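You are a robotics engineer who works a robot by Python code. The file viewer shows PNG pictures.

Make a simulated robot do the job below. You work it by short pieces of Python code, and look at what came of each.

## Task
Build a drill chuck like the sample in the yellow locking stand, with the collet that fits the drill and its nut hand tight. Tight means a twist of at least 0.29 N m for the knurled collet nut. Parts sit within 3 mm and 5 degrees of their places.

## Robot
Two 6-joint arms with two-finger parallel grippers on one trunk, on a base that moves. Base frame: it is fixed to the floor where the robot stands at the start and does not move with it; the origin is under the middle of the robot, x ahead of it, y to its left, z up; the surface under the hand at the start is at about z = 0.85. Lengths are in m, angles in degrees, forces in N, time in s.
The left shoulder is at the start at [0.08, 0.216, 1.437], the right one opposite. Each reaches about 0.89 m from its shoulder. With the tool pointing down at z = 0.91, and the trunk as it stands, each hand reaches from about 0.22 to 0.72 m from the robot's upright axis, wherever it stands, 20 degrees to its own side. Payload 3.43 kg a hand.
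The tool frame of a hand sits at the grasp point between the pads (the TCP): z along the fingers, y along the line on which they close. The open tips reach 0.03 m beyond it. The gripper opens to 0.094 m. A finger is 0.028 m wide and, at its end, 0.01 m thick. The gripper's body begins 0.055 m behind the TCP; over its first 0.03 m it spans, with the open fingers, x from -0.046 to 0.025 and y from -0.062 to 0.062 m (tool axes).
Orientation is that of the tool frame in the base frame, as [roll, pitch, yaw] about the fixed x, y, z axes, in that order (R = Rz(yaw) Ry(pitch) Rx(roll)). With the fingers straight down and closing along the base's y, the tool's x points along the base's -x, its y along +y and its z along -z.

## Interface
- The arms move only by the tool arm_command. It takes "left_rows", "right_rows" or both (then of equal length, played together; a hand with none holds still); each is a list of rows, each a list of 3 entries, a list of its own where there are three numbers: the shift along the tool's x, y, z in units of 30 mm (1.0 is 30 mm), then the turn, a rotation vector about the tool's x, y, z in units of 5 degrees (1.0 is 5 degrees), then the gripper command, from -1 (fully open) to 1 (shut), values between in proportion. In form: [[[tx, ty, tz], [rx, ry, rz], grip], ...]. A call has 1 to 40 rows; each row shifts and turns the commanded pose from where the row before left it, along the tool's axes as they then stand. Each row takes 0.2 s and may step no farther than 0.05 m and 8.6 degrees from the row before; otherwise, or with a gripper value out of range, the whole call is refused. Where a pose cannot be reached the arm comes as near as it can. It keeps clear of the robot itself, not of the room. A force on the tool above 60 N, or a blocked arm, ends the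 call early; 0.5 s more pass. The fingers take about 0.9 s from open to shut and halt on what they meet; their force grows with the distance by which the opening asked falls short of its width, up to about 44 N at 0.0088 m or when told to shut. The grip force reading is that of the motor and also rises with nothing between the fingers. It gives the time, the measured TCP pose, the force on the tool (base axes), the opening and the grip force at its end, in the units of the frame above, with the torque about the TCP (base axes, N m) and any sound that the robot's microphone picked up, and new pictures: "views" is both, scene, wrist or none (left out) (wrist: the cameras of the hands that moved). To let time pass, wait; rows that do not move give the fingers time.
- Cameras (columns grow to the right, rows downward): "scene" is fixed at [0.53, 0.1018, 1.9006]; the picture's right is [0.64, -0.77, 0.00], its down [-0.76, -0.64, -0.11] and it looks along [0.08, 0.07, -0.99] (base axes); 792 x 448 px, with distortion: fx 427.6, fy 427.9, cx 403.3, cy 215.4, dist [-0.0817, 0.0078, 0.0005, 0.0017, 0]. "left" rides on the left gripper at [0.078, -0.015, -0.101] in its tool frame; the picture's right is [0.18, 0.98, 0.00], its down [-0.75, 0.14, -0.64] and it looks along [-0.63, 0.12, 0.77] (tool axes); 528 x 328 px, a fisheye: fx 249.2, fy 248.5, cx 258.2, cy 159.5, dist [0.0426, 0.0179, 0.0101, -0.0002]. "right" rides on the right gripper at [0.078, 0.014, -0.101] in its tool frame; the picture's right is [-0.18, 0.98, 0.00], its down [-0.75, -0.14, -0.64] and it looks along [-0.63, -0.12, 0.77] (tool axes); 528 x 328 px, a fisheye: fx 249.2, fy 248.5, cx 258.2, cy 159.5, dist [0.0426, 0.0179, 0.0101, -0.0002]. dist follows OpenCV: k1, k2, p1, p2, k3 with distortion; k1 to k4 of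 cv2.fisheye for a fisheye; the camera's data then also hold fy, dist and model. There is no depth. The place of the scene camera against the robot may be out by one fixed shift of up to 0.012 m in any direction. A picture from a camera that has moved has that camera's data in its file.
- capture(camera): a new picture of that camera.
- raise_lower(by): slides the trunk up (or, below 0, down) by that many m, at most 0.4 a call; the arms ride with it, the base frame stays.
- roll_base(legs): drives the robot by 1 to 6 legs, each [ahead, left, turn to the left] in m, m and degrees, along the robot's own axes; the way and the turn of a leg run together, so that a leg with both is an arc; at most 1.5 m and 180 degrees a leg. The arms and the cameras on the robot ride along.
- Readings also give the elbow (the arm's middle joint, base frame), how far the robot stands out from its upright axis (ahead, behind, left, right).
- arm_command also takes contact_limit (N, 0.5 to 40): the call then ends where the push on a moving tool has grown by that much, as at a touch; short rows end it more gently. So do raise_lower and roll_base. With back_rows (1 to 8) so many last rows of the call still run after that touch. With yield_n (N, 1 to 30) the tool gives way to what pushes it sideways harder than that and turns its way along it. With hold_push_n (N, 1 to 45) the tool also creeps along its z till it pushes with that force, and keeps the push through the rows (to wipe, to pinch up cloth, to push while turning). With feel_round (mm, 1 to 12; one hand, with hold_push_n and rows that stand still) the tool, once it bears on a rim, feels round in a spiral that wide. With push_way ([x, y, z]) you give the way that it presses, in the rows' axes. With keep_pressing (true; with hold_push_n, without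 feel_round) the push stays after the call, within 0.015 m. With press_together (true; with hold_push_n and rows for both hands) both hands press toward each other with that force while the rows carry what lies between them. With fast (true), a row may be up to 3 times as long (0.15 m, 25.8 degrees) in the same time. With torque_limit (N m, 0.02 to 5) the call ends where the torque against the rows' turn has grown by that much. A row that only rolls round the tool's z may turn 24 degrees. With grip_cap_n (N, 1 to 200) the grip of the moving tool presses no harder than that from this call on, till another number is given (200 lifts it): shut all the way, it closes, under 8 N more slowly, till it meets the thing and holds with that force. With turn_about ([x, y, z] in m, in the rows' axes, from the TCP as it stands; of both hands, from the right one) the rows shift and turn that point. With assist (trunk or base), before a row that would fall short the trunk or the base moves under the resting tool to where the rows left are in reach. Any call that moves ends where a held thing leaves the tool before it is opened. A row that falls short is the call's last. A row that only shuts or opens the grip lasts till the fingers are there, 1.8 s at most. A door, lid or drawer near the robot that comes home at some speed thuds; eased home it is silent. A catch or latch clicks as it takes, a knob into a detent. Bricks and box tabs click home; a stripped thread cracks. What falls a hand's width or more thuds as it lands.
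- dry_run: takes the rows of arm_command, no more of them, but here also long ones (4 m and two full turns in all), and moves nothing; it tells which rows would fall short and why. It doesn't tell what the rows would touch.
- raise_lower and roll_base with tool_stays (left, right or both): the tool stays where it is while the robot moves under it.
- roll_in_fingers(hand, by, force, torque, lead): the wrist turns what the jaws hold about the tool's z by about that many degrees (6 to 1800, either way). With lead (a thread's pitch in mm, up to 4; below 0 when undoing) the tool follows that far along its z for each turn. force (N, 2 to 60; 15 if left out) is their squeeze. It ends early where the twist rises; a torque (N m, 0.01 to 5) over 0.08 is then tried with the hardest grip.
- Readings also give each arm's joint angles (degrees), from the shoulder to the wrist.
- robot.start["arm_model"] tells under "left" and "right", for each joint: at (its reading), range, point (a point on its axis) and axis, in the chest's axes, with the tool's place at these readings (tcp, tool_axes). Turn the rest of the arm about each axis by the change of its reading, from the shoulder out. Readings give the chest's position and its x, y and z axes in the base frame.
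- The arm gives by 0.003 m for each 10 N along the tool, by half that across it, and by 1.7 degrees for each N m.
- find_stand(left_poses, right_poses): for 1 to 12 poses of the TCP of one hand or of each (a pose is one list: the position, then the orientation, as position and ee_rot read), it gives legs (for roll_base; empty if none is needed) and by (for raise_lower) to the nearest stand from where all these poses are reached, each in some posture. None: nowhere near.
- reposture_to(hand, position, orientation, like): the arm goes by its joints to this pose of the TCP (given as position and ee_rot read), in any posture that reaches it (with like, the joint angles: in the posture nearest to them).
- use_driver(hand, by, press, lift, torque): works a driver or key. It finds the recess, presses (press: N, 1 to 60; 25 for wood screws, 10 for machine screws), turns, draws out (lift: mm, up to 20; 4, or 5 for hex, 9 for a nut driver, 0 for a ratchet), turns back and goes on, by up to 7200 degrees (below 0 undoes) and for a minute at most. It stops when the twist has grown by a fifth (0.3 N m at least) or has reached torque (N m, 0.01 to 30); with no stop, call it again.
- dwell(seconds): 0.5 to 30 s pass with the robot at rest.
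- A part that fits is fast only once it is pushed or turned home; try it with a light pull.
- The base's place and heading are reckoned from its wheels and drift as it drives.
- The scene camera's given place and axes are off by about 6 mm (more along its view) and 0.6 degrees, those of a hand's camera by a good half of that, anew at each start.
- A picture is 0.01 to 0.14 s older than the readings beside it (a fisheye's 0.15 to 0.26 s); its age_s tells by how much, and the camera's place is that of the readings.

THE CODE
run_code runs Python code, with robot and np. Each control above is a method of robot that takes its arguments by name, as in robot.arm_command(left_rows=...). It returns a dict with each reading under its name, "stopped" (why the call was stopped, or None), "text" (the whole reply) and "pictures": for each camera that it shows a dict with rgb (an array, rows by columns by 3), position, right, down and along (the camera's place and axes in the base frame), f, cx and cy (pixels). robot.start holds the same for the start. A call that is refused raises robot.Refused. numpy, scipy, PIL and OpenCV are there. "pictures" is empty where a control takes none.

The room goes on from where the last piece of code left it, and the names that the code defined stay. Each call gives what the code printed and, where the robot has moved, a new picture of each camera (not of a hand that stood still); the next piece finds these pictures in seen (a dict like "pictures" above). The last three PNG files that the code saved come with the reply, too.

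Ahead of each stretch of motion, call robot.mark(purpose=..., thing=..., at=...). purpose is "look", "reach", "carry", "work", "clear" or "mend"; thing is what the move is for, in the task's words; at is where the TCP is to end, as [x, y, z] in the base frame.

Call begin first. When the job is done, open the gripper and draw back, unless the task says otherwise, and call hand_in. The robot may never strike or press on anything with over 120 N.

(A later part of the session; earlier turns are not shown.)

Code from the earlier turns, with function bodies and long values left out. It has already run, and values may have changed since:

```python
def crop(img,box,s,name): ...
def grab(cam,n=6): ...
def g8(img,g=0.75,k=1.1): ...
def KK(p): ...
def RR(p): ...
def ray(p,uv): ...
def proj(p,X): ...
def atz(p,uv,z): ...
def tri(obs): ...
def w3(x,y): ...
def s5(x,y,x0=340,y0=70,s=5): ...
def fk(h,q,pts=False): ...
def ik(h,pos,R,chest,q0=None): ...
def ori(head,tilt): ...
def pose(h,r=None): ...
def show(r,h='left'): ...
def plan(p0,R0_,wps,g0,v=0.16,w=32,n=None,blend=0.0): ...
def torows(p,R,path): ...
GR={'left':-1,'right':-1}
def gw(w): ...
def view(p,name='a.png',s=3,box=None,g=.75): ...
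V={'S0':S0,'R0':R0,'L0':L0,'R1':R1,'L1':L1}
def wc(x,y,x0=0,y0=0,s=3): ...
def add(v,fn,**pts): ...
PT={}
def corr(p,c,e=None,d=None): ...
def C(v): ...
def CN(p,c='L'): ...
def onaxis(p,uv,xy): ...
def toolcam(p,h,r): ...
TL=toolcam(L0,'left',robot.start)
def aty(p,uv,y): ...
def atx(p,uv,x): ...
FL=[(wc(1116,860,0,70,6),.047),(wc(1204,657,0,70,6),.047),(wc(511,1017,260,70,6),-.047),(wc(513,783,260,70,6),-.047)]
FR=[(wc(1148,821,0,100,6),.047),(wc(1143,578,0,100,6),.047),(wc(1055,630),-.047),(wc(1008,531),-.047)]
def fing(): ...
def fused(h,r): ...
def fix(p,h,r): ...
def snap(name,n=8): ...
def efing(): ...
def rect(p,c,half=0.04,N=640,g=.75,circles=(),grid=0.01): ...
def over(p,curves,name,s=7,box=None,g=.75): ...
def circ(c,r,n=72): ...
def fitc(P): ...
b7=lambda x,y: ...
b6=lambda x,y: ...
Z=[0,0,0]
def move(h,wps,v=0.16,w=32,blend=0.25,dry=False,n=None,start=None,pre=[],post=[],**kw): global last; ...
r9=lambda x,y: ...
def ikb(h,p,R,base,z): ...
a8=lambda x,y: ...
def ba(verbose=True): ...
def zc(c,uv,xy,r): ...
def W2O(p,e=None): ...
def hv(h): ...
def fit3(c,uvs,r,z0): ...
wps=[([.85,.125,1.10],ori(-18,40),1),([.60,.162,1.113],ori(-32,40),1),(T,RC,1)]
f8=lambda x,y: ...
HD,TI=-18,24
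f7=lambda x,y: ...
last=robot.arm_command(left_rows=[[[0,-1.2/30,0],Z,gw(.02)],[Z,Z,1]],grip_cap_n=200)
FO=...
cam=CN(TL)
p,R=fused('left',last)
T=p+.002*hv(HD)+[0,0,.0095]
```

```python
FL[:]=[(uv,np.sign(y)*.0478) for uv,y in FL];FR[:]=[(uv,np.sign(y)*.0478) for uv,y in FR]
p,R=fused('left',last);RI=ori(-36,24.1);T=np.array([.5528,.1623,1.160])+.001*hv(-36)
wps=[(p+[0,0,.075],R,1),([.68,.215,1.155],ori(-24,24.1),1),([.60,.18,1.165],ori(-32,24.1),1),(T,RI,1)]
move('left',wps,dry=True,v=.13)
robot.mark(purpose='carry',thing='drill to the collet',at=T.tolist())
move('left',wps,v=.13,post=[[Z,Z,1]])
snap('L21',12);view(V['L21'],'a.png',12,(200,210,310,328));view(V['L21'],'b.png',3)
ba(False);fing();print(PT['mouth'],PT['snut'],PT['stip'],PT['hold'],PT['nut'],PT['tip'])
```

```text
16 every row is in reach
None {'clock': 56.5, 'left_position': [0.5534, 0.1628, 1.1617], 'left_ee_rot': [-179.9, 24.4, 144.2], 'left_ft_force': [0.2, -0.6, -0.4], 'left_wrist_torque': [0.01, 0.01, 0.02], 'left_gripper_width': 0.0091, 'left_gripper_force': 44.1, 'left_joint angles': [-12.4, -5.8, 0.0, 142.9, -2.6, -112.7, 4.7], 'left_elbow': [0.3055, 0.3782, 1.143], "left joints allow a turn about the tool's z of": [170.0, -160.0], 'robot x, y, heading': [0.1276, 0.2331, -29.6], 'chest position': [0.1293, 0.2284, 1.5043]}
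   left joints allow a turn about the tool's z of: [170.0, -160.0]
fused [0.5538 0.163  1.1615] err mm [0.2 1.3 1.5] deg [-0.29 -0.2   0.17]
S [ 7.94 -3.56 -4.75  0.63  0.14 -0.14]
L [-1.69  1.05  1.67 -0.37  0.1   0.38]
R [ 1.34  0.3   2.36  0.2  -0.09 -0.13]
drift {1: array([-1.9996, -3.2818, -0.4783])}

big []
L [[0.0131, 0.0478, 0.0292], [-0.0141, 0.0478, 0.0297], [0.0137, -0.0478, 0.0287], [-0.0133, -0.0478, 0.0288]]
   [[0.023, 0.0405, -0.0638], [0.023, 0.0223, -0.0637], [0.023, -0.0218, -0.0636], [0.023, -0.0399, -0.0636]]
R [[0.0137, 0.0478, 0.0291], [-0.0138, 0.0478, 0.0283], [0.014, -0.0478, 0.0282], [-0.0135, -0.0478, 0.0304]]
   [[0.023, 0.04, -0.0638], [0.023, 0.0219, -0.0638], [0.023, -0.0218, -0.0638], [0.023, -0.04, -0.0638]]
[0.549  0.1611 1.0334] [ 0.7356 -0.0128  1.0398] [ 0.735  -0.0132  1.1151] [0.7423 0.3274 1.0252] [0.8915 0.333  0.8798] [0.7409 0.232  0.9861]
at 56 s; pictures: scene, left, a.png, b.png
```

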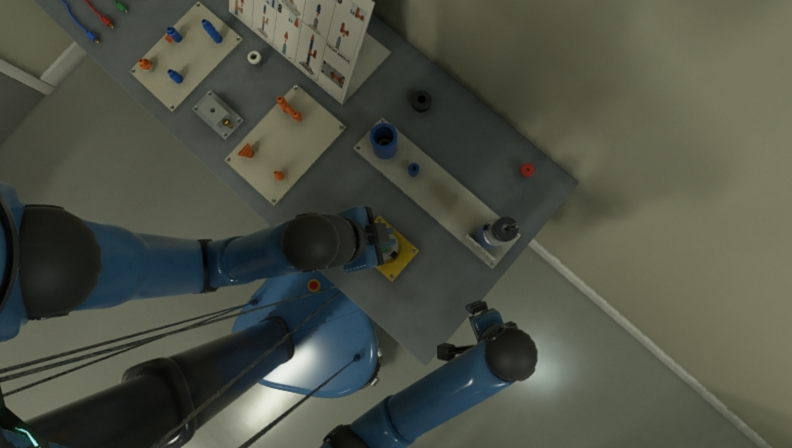

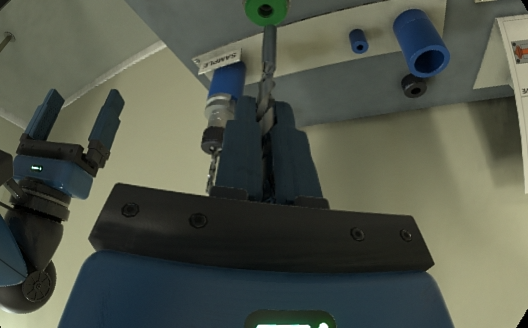

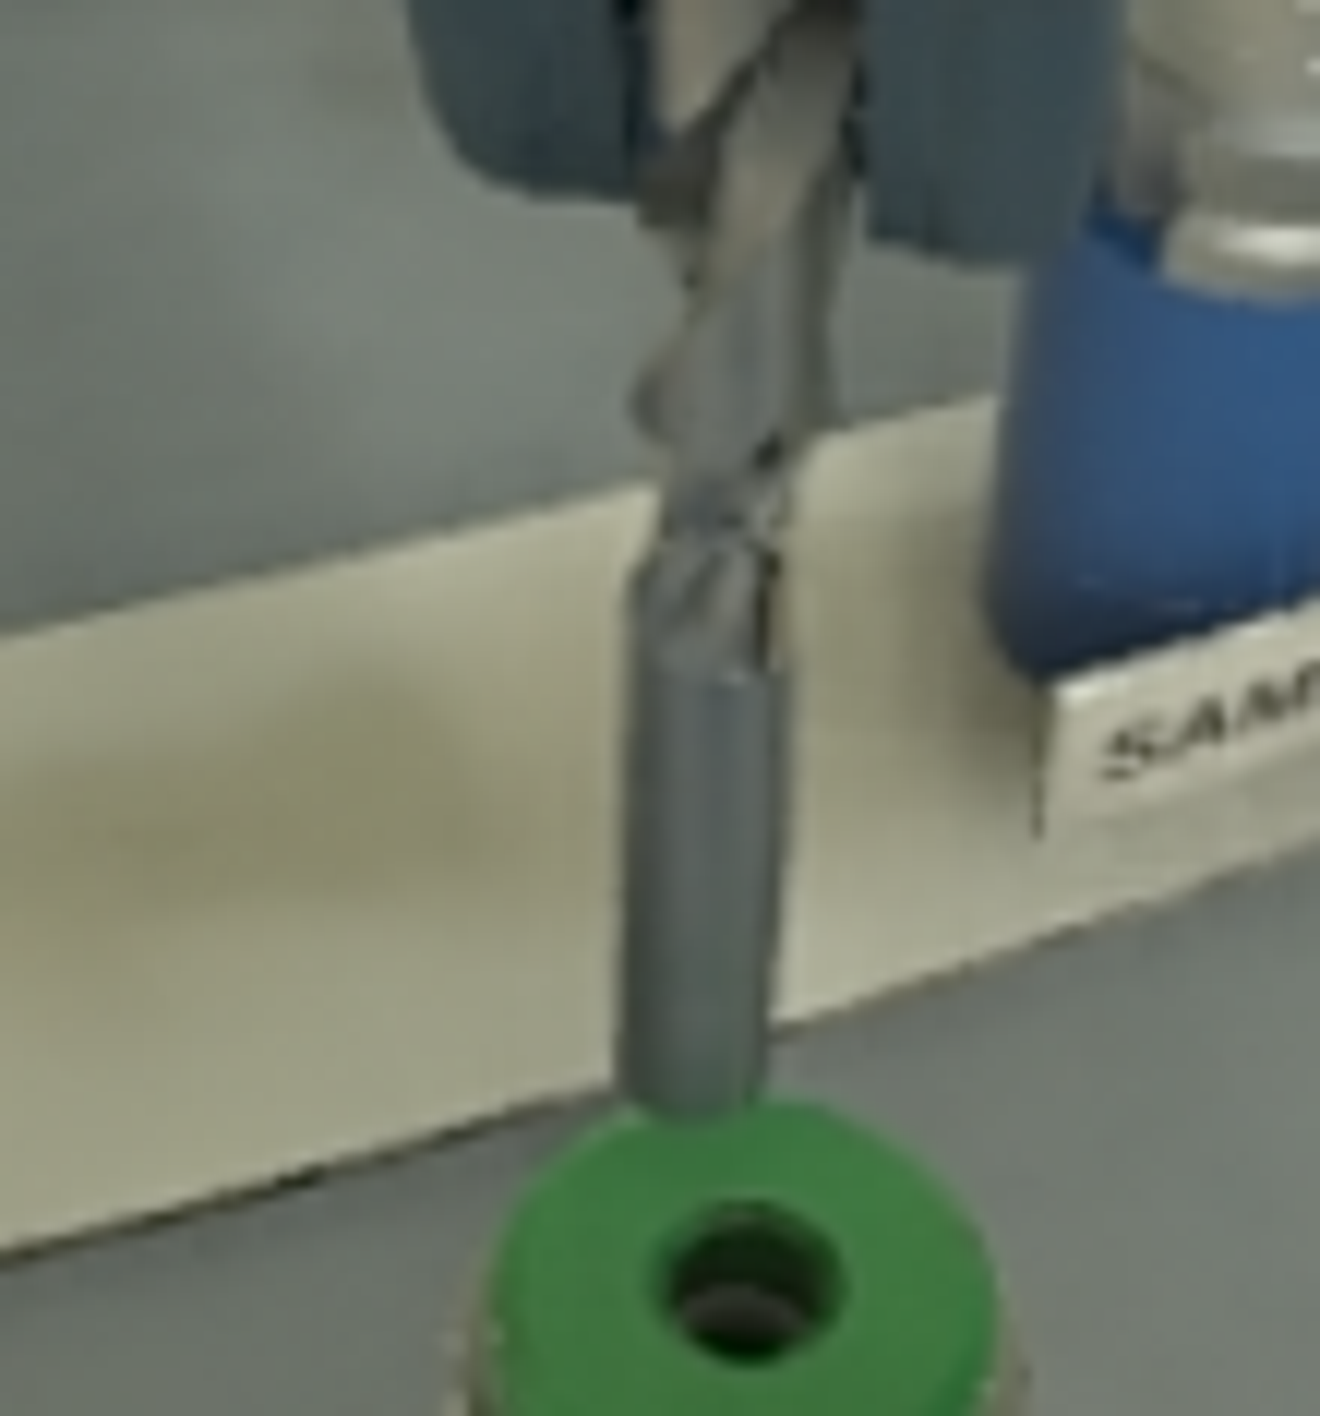

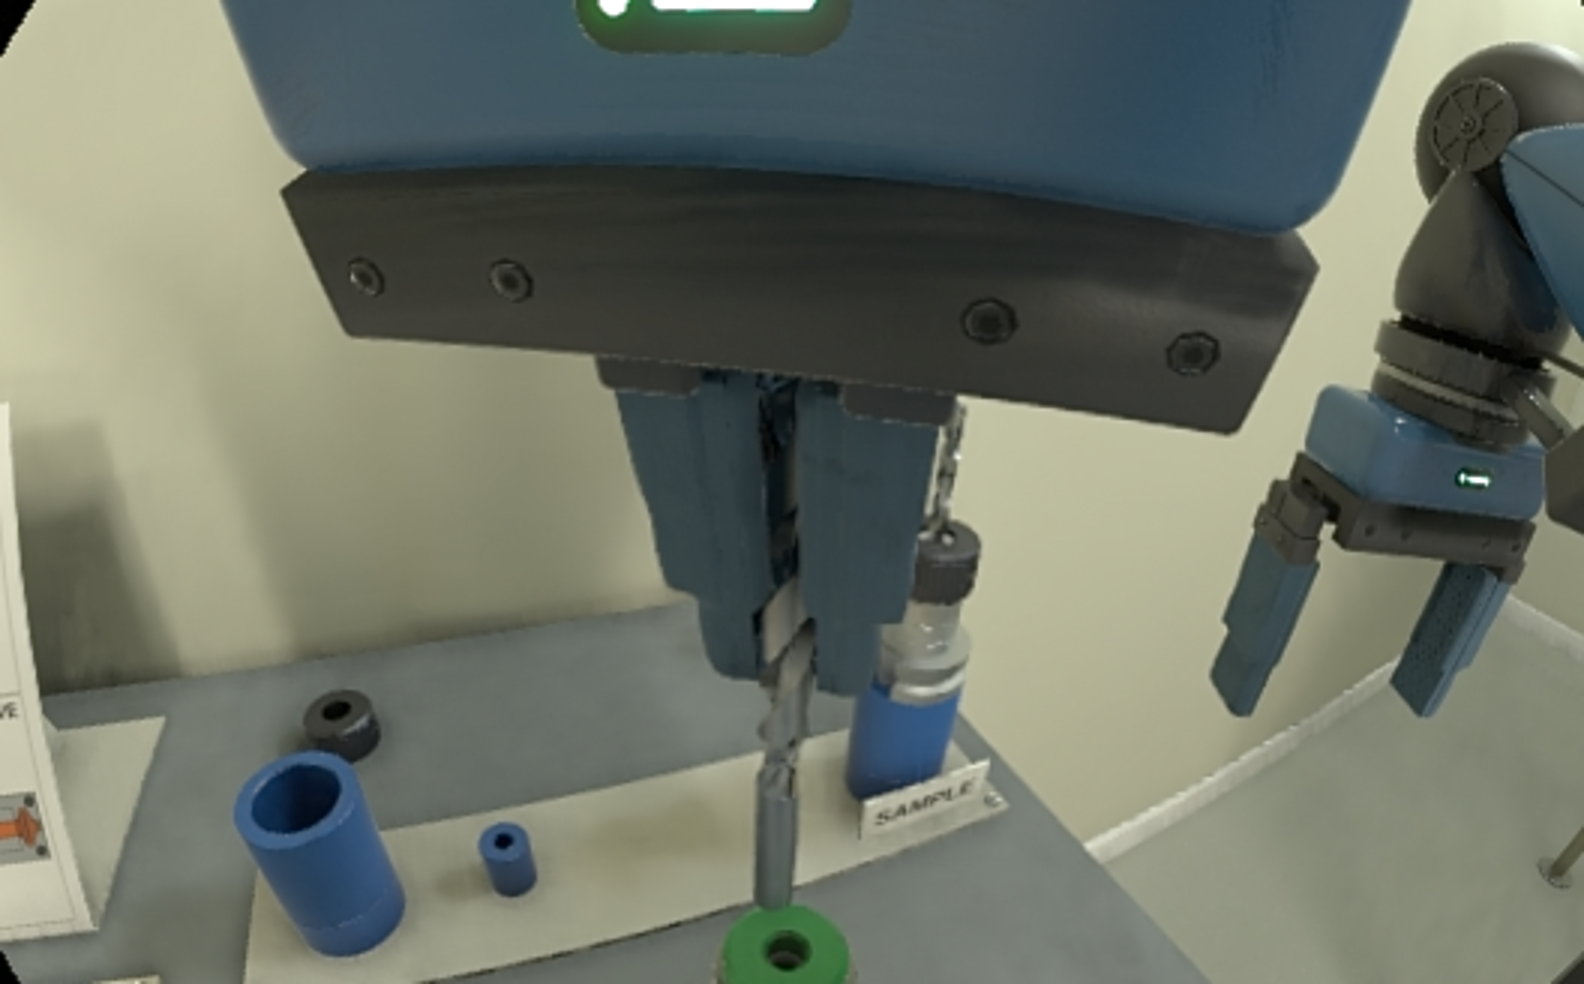

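```python
c=CN(V['L21']);f12=lambda x,y:wc(x,y,200,210,12);t=V['L21']['tcp']
def loc(p): d=np.array(p)-t;return (np.array([d@hv(-36),d@hv(54),d[2]])*1000).round(1)
hole=atz(c,f12(750,1283),1.0443);print('hole',hole,loc(hole))
ang=np.arccos(ray(c,f12(490,1310))@ray(c,f12(1001,1320)));print('by size',c['position']+ray(c,f12(750,1283))*(.0165/np.sin(ang/2)-.0016))
for zb in(1.055,1.057,1.059):
    b=atz(c,f12(690,1122),zb);d=b-c['position'];d[2]=0;b=b+d/np.linalg.norm(d)*.005;print(zb,'bottom',loc(b))
print('shank start px',wc(650,1015,170,110,7),wc(455,662,170,120,5),wc(385,1478,220,120,10),f12(712,682))
for v,uv in(('L18',wc(650,1015,170,110,7)),('L19',wc(455,662,170,120,5)),('L20',wc(385,1478,220,120,10))):
    cc=CN(V[v]);s=atz(cc,{'L18':wc(644,1065,170,110,7),'L19':wc(451,697,170,120,5),'L20':wc(376,1535,220,120,10)}[v],.8915);print(v,s,V[v]['tcp'],zc(cc,uv,s[:2],.005))
over(c,[np.array([t-.001*hv(-36)+[0,0,z] for z in np.arange(-.105,0,.002)]),circ(t-.001*hv(-36)+[0,0,-.105],.005,24),circ(hole,.0063,24)],'a.png',12,(200,210,310,328))
V['S21']=grab('scene',12);view(V['S21'],'b.png',12,(345,205,425,290))
```

```text
hole [0.5452 0.162  1.0443] [  -6.3   -6.  -117.1]
by size [0.5461 0.1614 1.0425]
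1.055 bottom [   3.2   -0.  -106.4]
1.057 bottom [   1.9   -0.2 -104.4]
1.059 bottom [   0.6   -0.4 -102.4]
shank start px [264.6429  72.5   ] [266.5  75.1] [269.   59.7] [268.1667  60.6667]
L18 [0.7391 0.2367 0.8915] [0.7414 0.2377 0.9503] 0.9032
L19 [0.7384 0.2368 0.8915] [0.7401 0.2366 0.9483] 0.9028
L20 [0.7368 0.2367 0.8915] [0.7418 0.2348 0.9584] 0.9029
at 56 s; pictures: a.png, b.png
```

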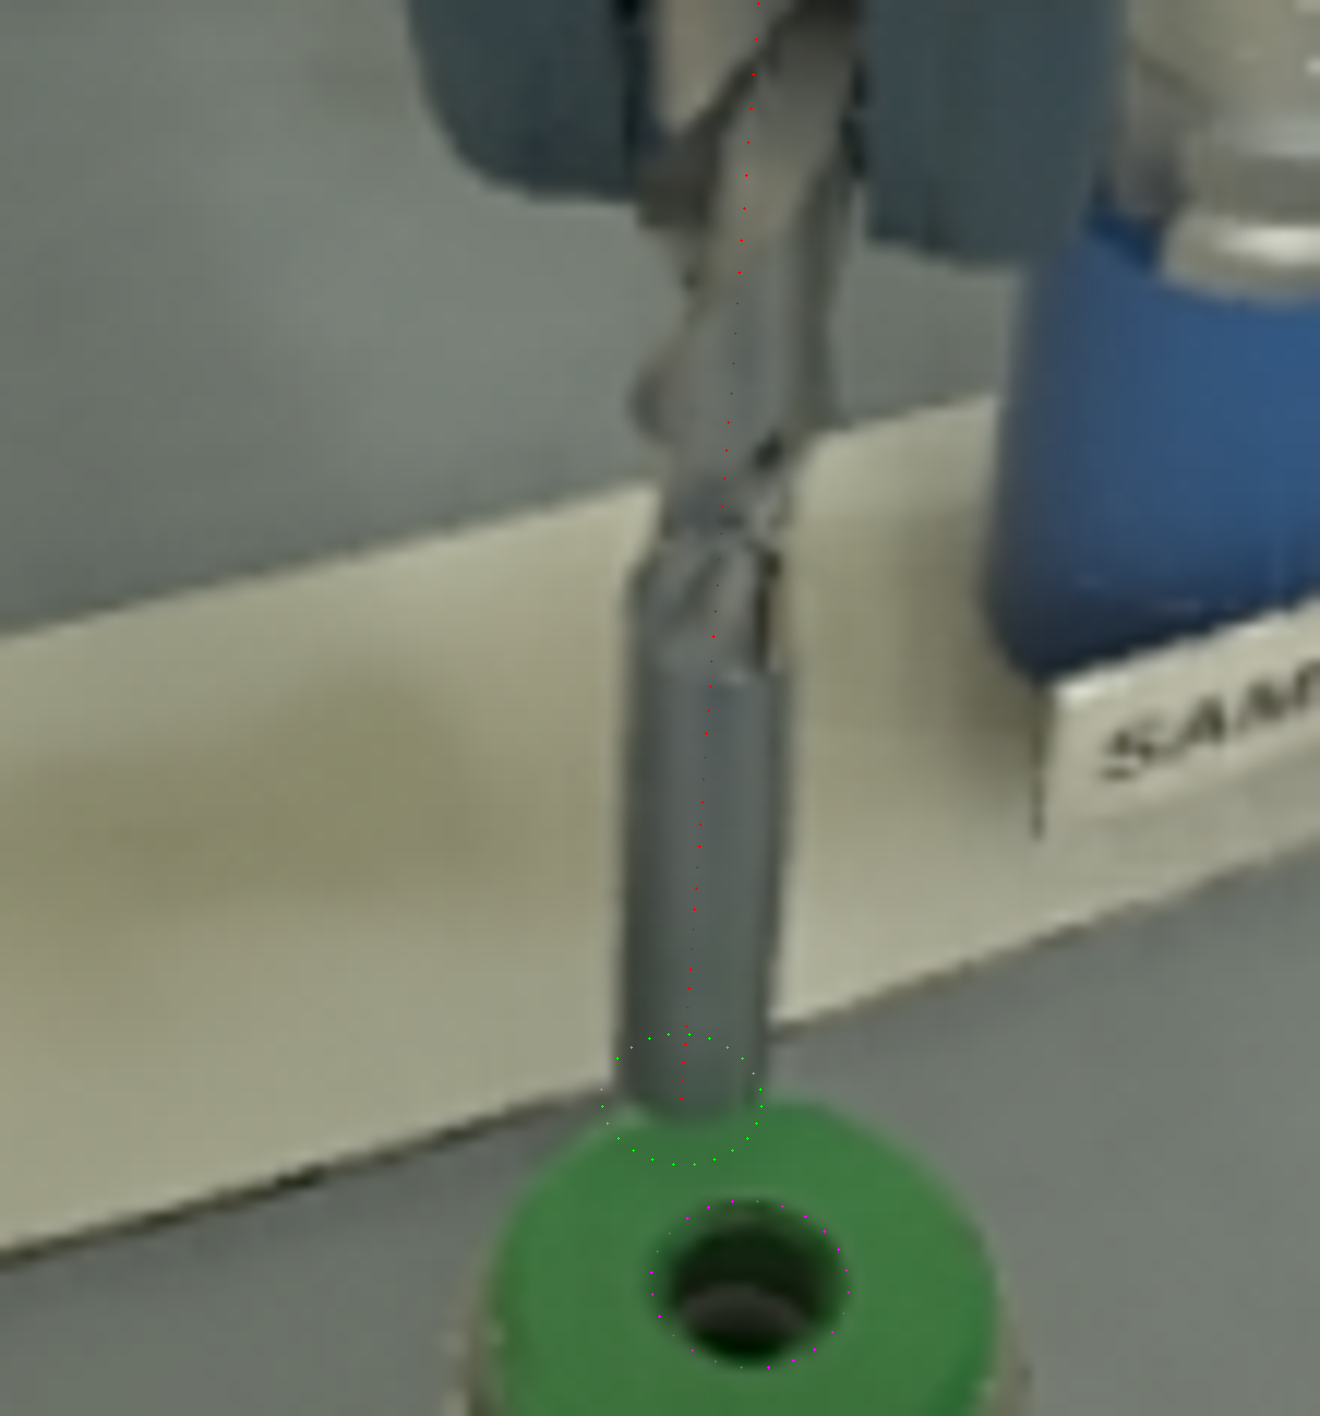

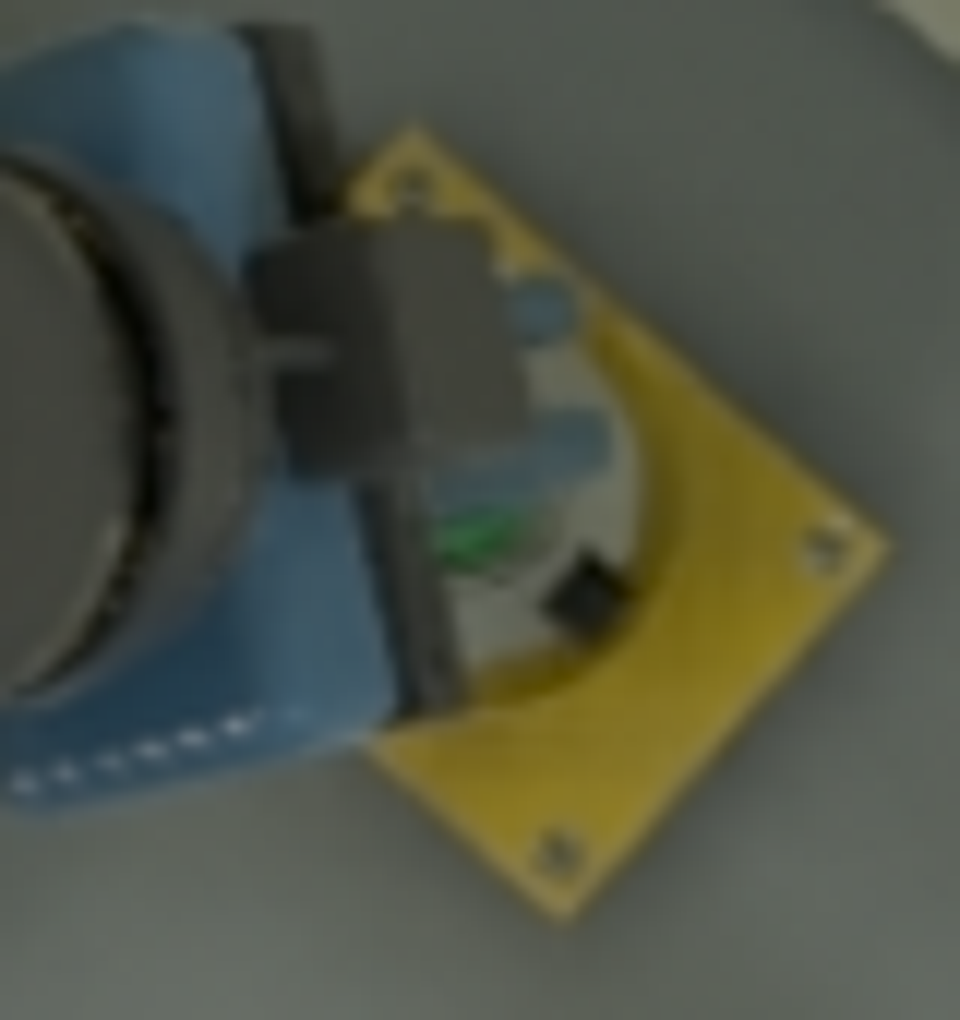

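```python
last=robot.dwell(seconds=.5);show(last)
snap('L22',12);c=CN(V['L22']);t=V['L22']['tcp'];print(t)
view(V['L22'],'a.png',12,(200,210,310,328))
```

```text
None {'clock': 57.0, 'left_position': [0.5537, 0.163, 1.1617], 'left_ee_rot': [-179.9, 24.4, 144.3], 'left_ft_force': [-0.9, 0.3, -0.2], 'left_mean force': [0.44, 0.32, -0.98], 'left_wrist_torque': [0.0, 0.0, 0.0], 'left_gripper_width': 0.0091, 'left_gripper_force': 43.4, 'left_joint angles': [-12.3, -5.8, 0.0, 142.9, -2.5, -112.8, 4.6], 'left_elbow': [0.3011, 0.3762, 1.1404], 'robot x, y, heading': [0.1276, 0.2331, -29.6], 'chest position': [0.1294, 0.2285, 1.5043]}
[0.554  0.1634 1.1613]
at 57 s; pictures: scene, a.png
```

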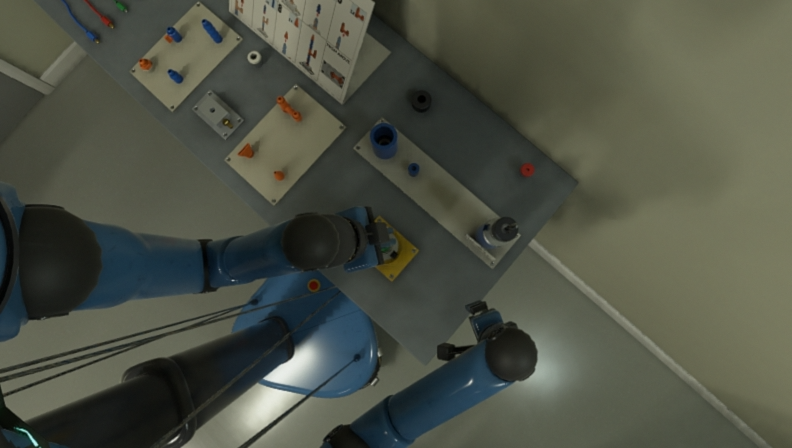

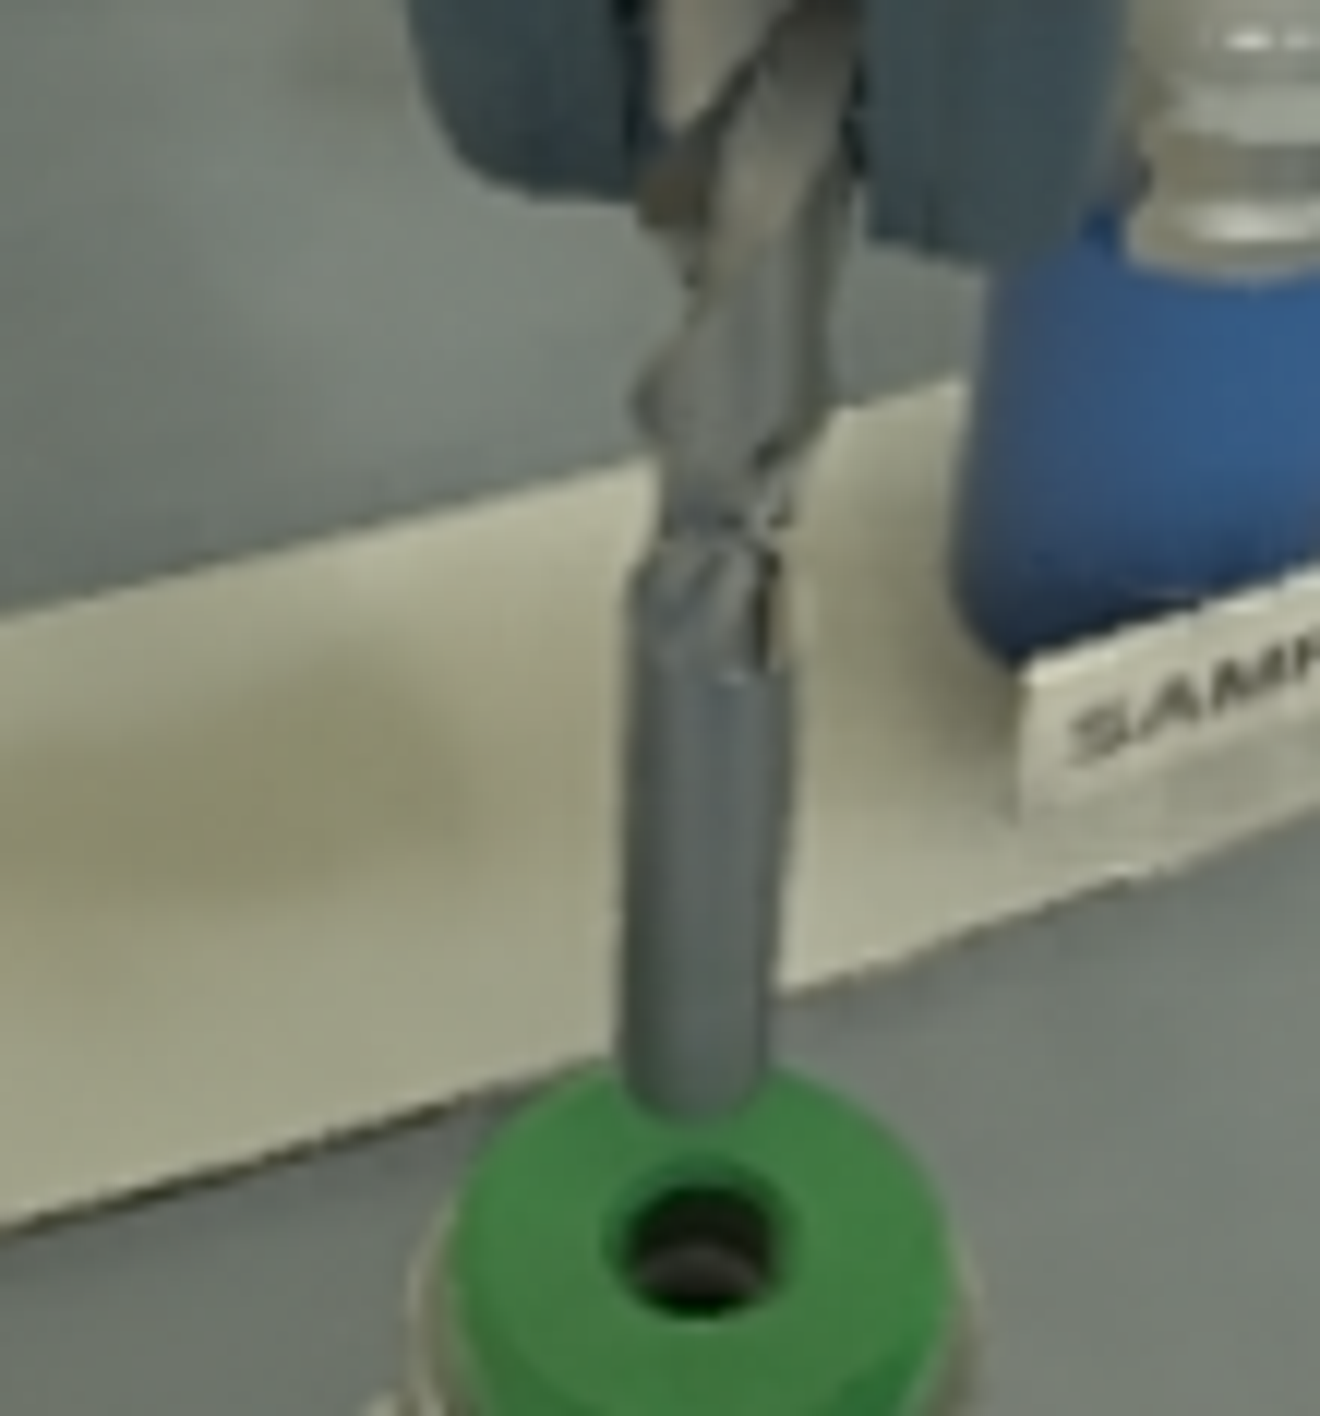

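```python
hole=atz(c,f12(701,1238),1.0440);print('hole',hole,loc(hole))
a,l,_=loc(hole);d=((a-0.0)*hv(-36)+(l+.4)*hv(54))/1000;print(d)
p,R=fused('left',last)
robot.mark(purpose='carry',thing='drill into the collet',at=(p+d+[0,0,-.065]).tolist())
move('left',[(p+d+[0,0,-.007],R,1),(p+d+[0,0,-.026],R,1)],v=.014,blend=.1,contact_limit=5)
last2=last
snap('L23',12);view(V['L23'],'a.png',12,(200,210,310,328))
```

```text
hole [0.5498 0.1636 1.044 ] [  -3.5   -2.3 -117.3]
[-0.0039  0.0005 -0.    ]
None {'clock': 59.6, 'left_position': [0.549, 0.164, 1.1328], 'left_ee_rot': [-179.9, 24.3, 144.2], 'left_ft_force': [0.8, 0.5, -0.2], 'left_wrist_torque': [0.04, -0.01, -0.02], 'left_gripper_width': 0.0091, 'left_gripper_force': 43.8, 'left_joint angles': [-13.2, -9.6, 0.0, 140.3, -2.8, -106.5, 5.6], 'left_elbow': [0.2866, 0.3946, 1.1392], "left joints allow a turn about the tool's z of": [170.0, -160.0], 'robot x, y, heading': [0.1276, 0.2331, -29.6], 'chest position': [0.1292, 0.2294, 1.5037]}
   left joints allow a turn about the tool's z of: [170.0, -160.0]
fused [0.5493 0.1639 1.1328] err mm [-0.8  0.2 -2.7] deg [ 0.05  0.07 -0.06]
at 60 s; pictures: scene, left, a.png
```

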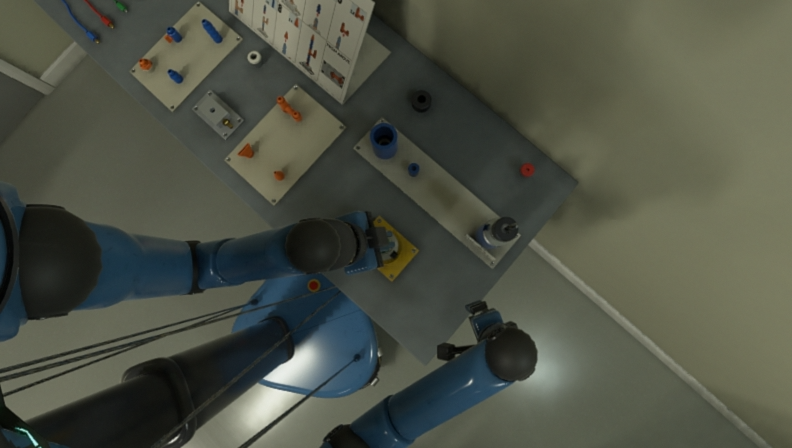

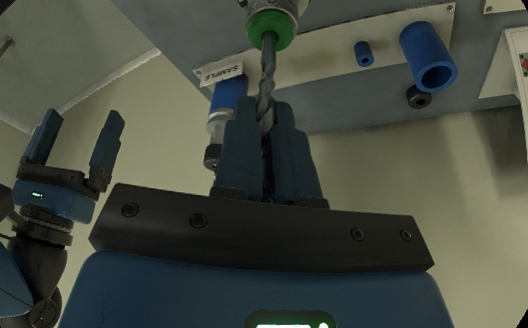

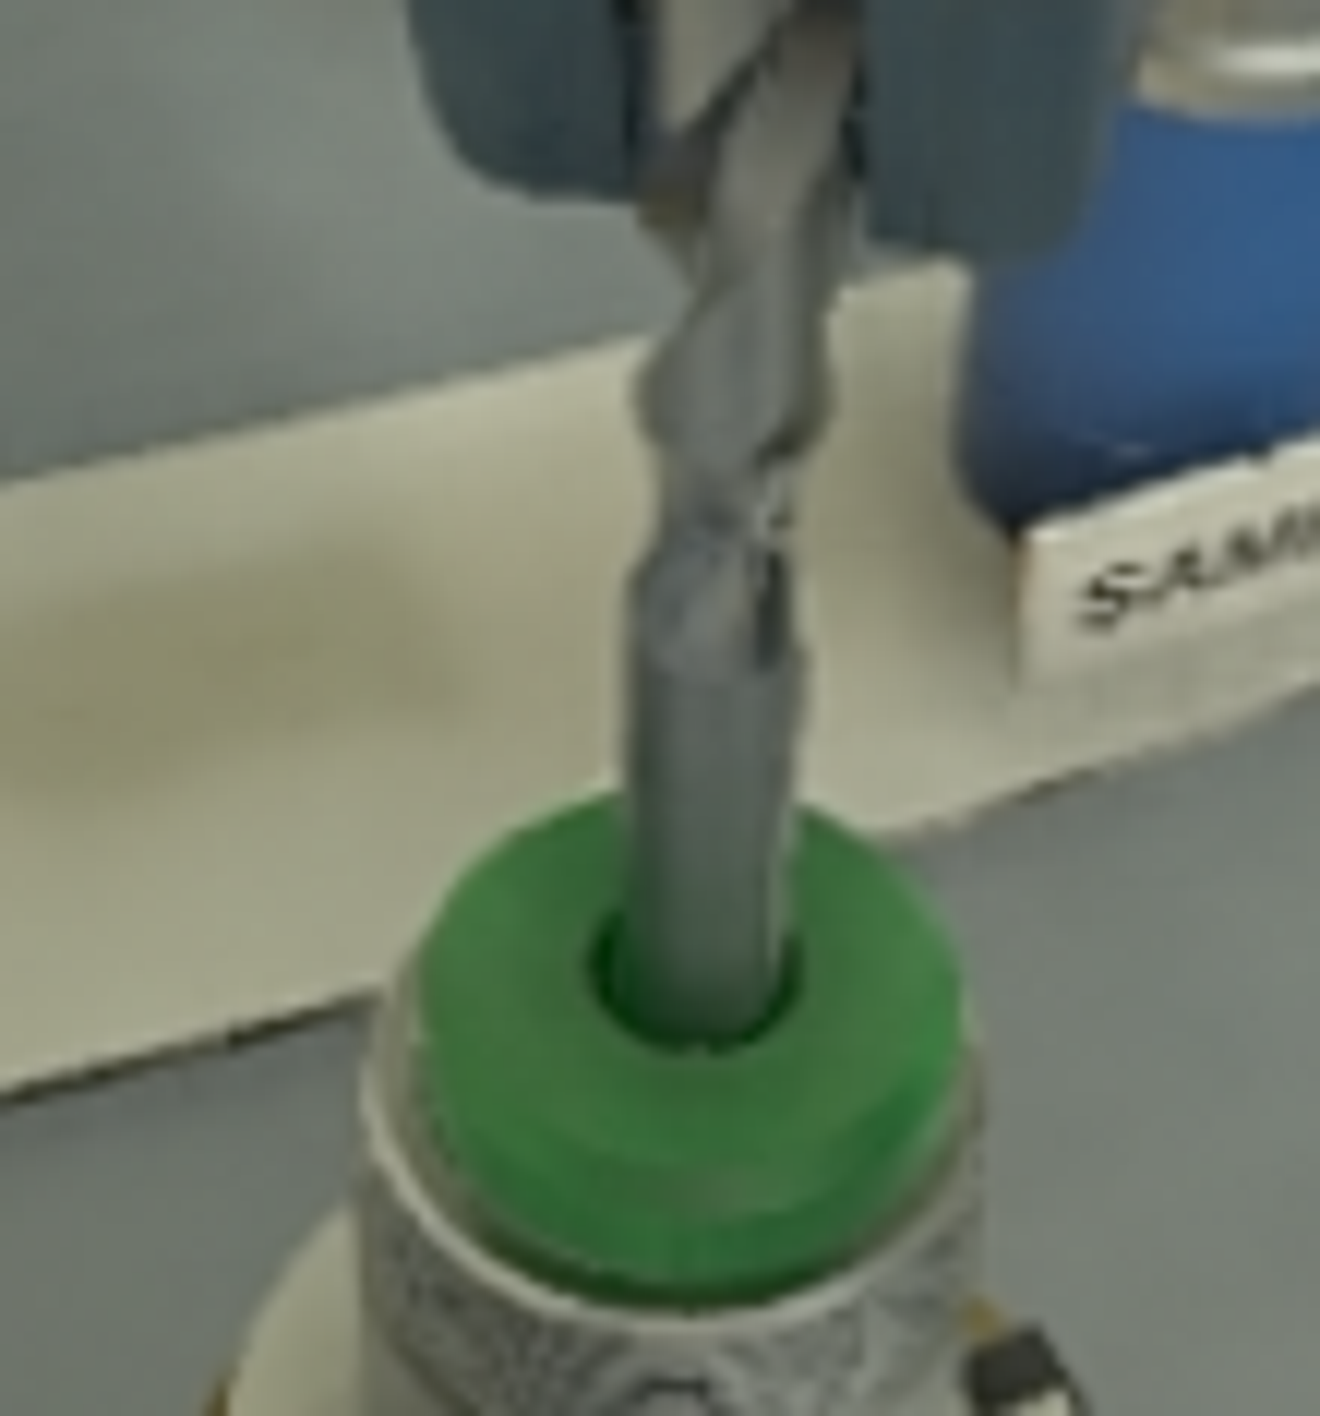

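```python
p,R=fused('left',last)
move('left',[([p[0],p[1],1.088],R,1)],v=.024,contact_limit=8)
snap('L24',12);view(V['L24'],'a.png',8,(170,160,370,328))
```

```text
None {'clock': 62.3, 'left_position': [0.5501, 0.1613, 1.0924], 'left_ee_rot': [180.0, 24.5, 144.2], 'left_ft_force': [2.8, 1.6, 7.7], 'left_wrist_torque': [0.17, -0.04, -0.03], 'left_gripper_width': 0.0091, 'left_gripper_force': 43.7, 'left_joint angles': [-13.4, -13.3, 0.0, 135.0, -3.0, -97.4, 6.1], 'left_elbow': [0.2679, 0.4118, 1.1432], "left joints allow a turn about the tool's z of": [170.0, -160.0], 'robot x, y, heading': [0.1276, 0.2331, -29.6], 'chest position': [0.1288, 0.2298, 1.5038]}
   left joints allow a turn about the tool's z of: [170.0, -160.0]
fused [0.5503 0.1618 1.0922] err mm [ 1.  -2.2  4.2] deg [-0.   -0.23  0.03]
at 62 s; pictures: scene, left, a.png
```

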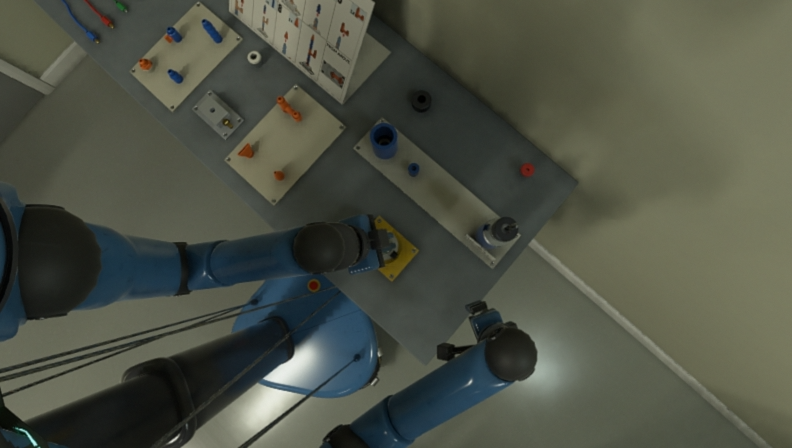

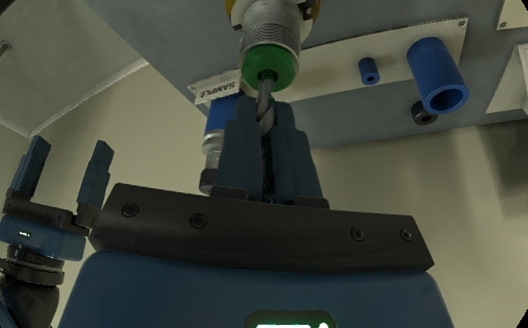

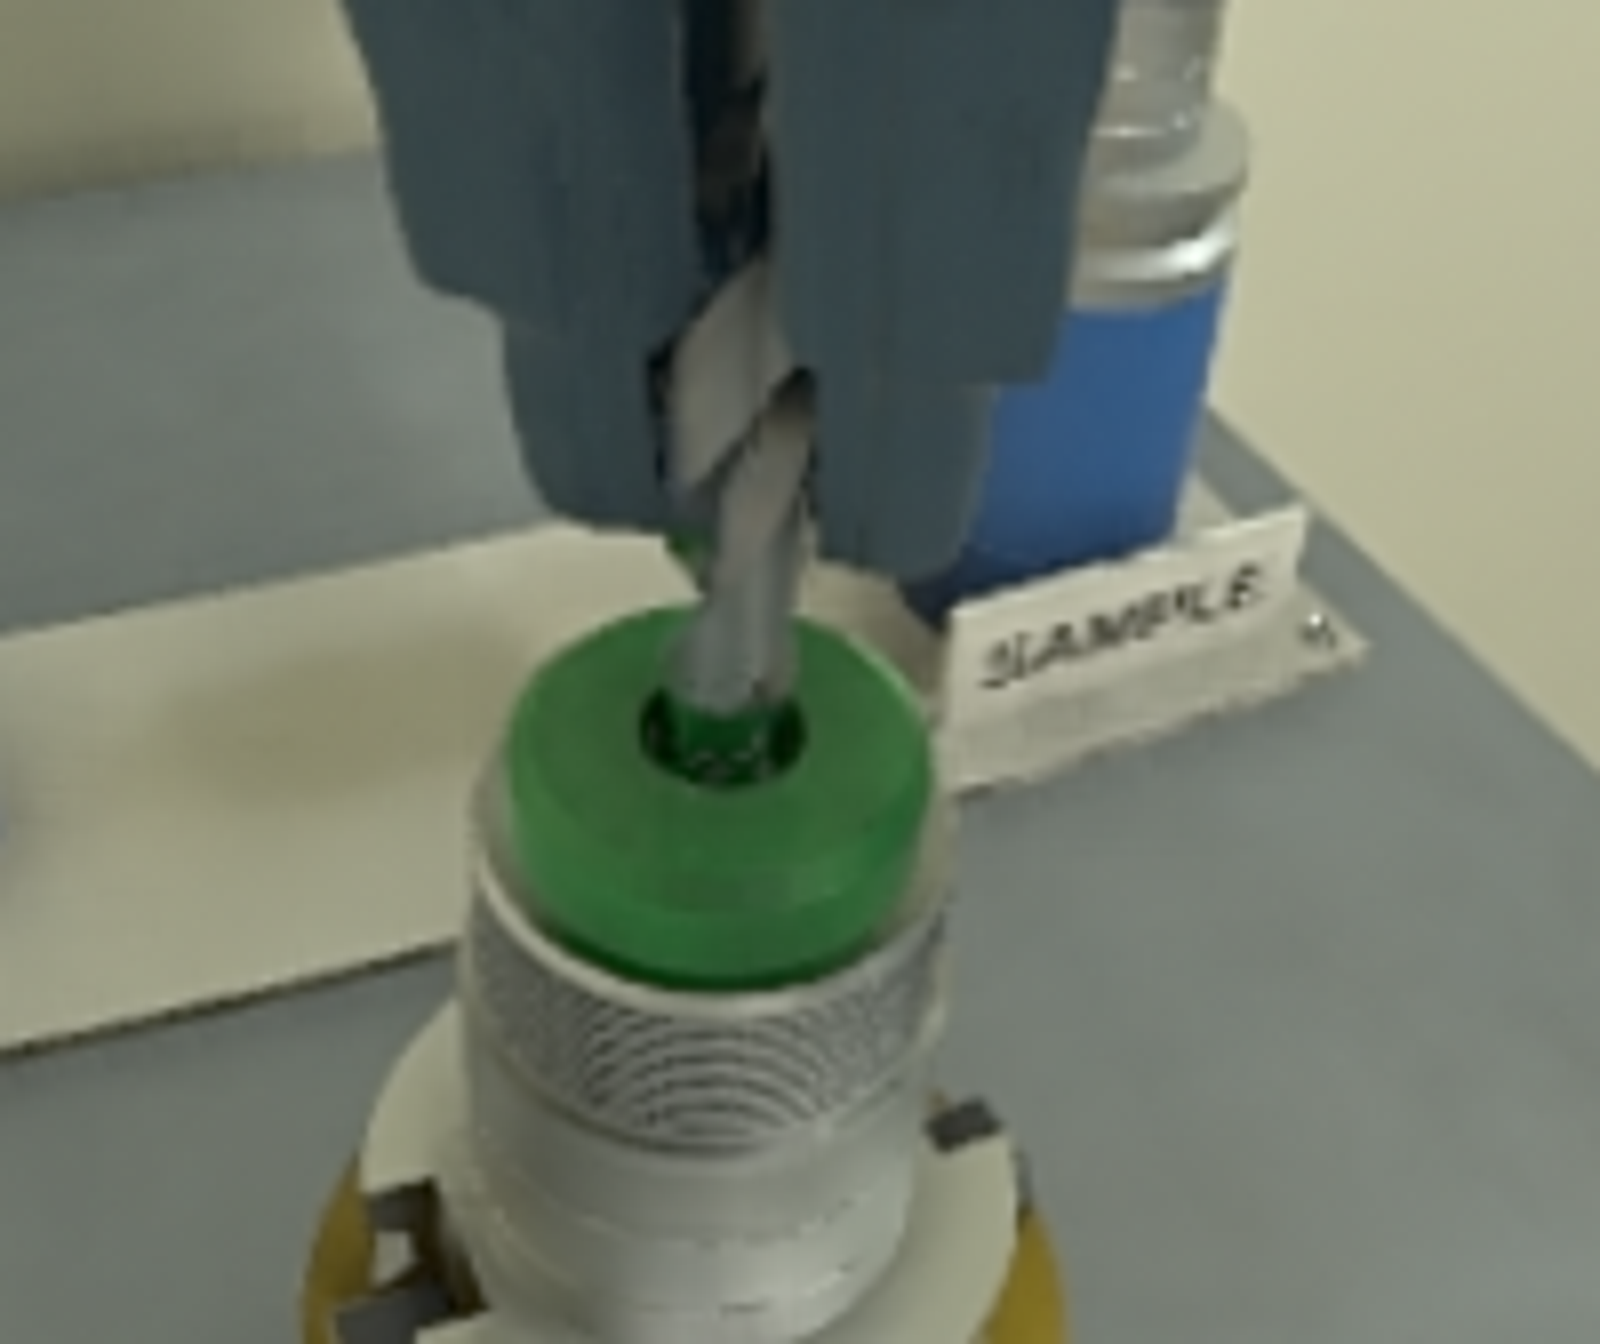

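```python
p,R=fused('left',last)
robot.mark(purpose='clear',thing='drill in the collet',at=[p[0],p[1],1.135])
move('left',[([p[0],p[1],1.14],R,gw(.06))],pre=[[Z,Z,gw(.03)]],post=[[Z,Z,gw(.06)]]*2,v=.09)
snap('L25',12);view(V['L25'],'a.png',8,(190,150,350,328))
```

```text
None {'clock': 65.3, 'left_position': [0.5505, 0.1622, 1.1378], 'left_ee_rot': [-179.5, 24.4, 144.4], 'left_ft_force': [0.5, -1.0, 0.0], 'left_mean force': [-0.23, 0.07, 0.11], 'left_wrist_torque': [0.0, -0.01, 0.01], 'left_gripper_width': 0.0602, 'left_gripper_force': 0.0, 'left_joint angles': [-13.2, -9.1, 0.0, 140.6, -2.6, -107.2, 5.7], 'left_elbow': [0.2887, 0.3907, 1.1406], "left joints allow a turn about the tool's z of": [170.0, -160.0], 'robot x, y, heading': [0.1276, 0.2331, -29.6], 'chest position': [0.1289, 0.2293, 1.5037]}
   left joints allow a turn about the tool's z of: [170.0, -160.0]
fused [0.5503 0.1623 1.1373] err mm [ 0.   0.5 -2.7] deg [-0.31  0.34 -0.01]
at 65 s; pictures: scene, left, a.png
```

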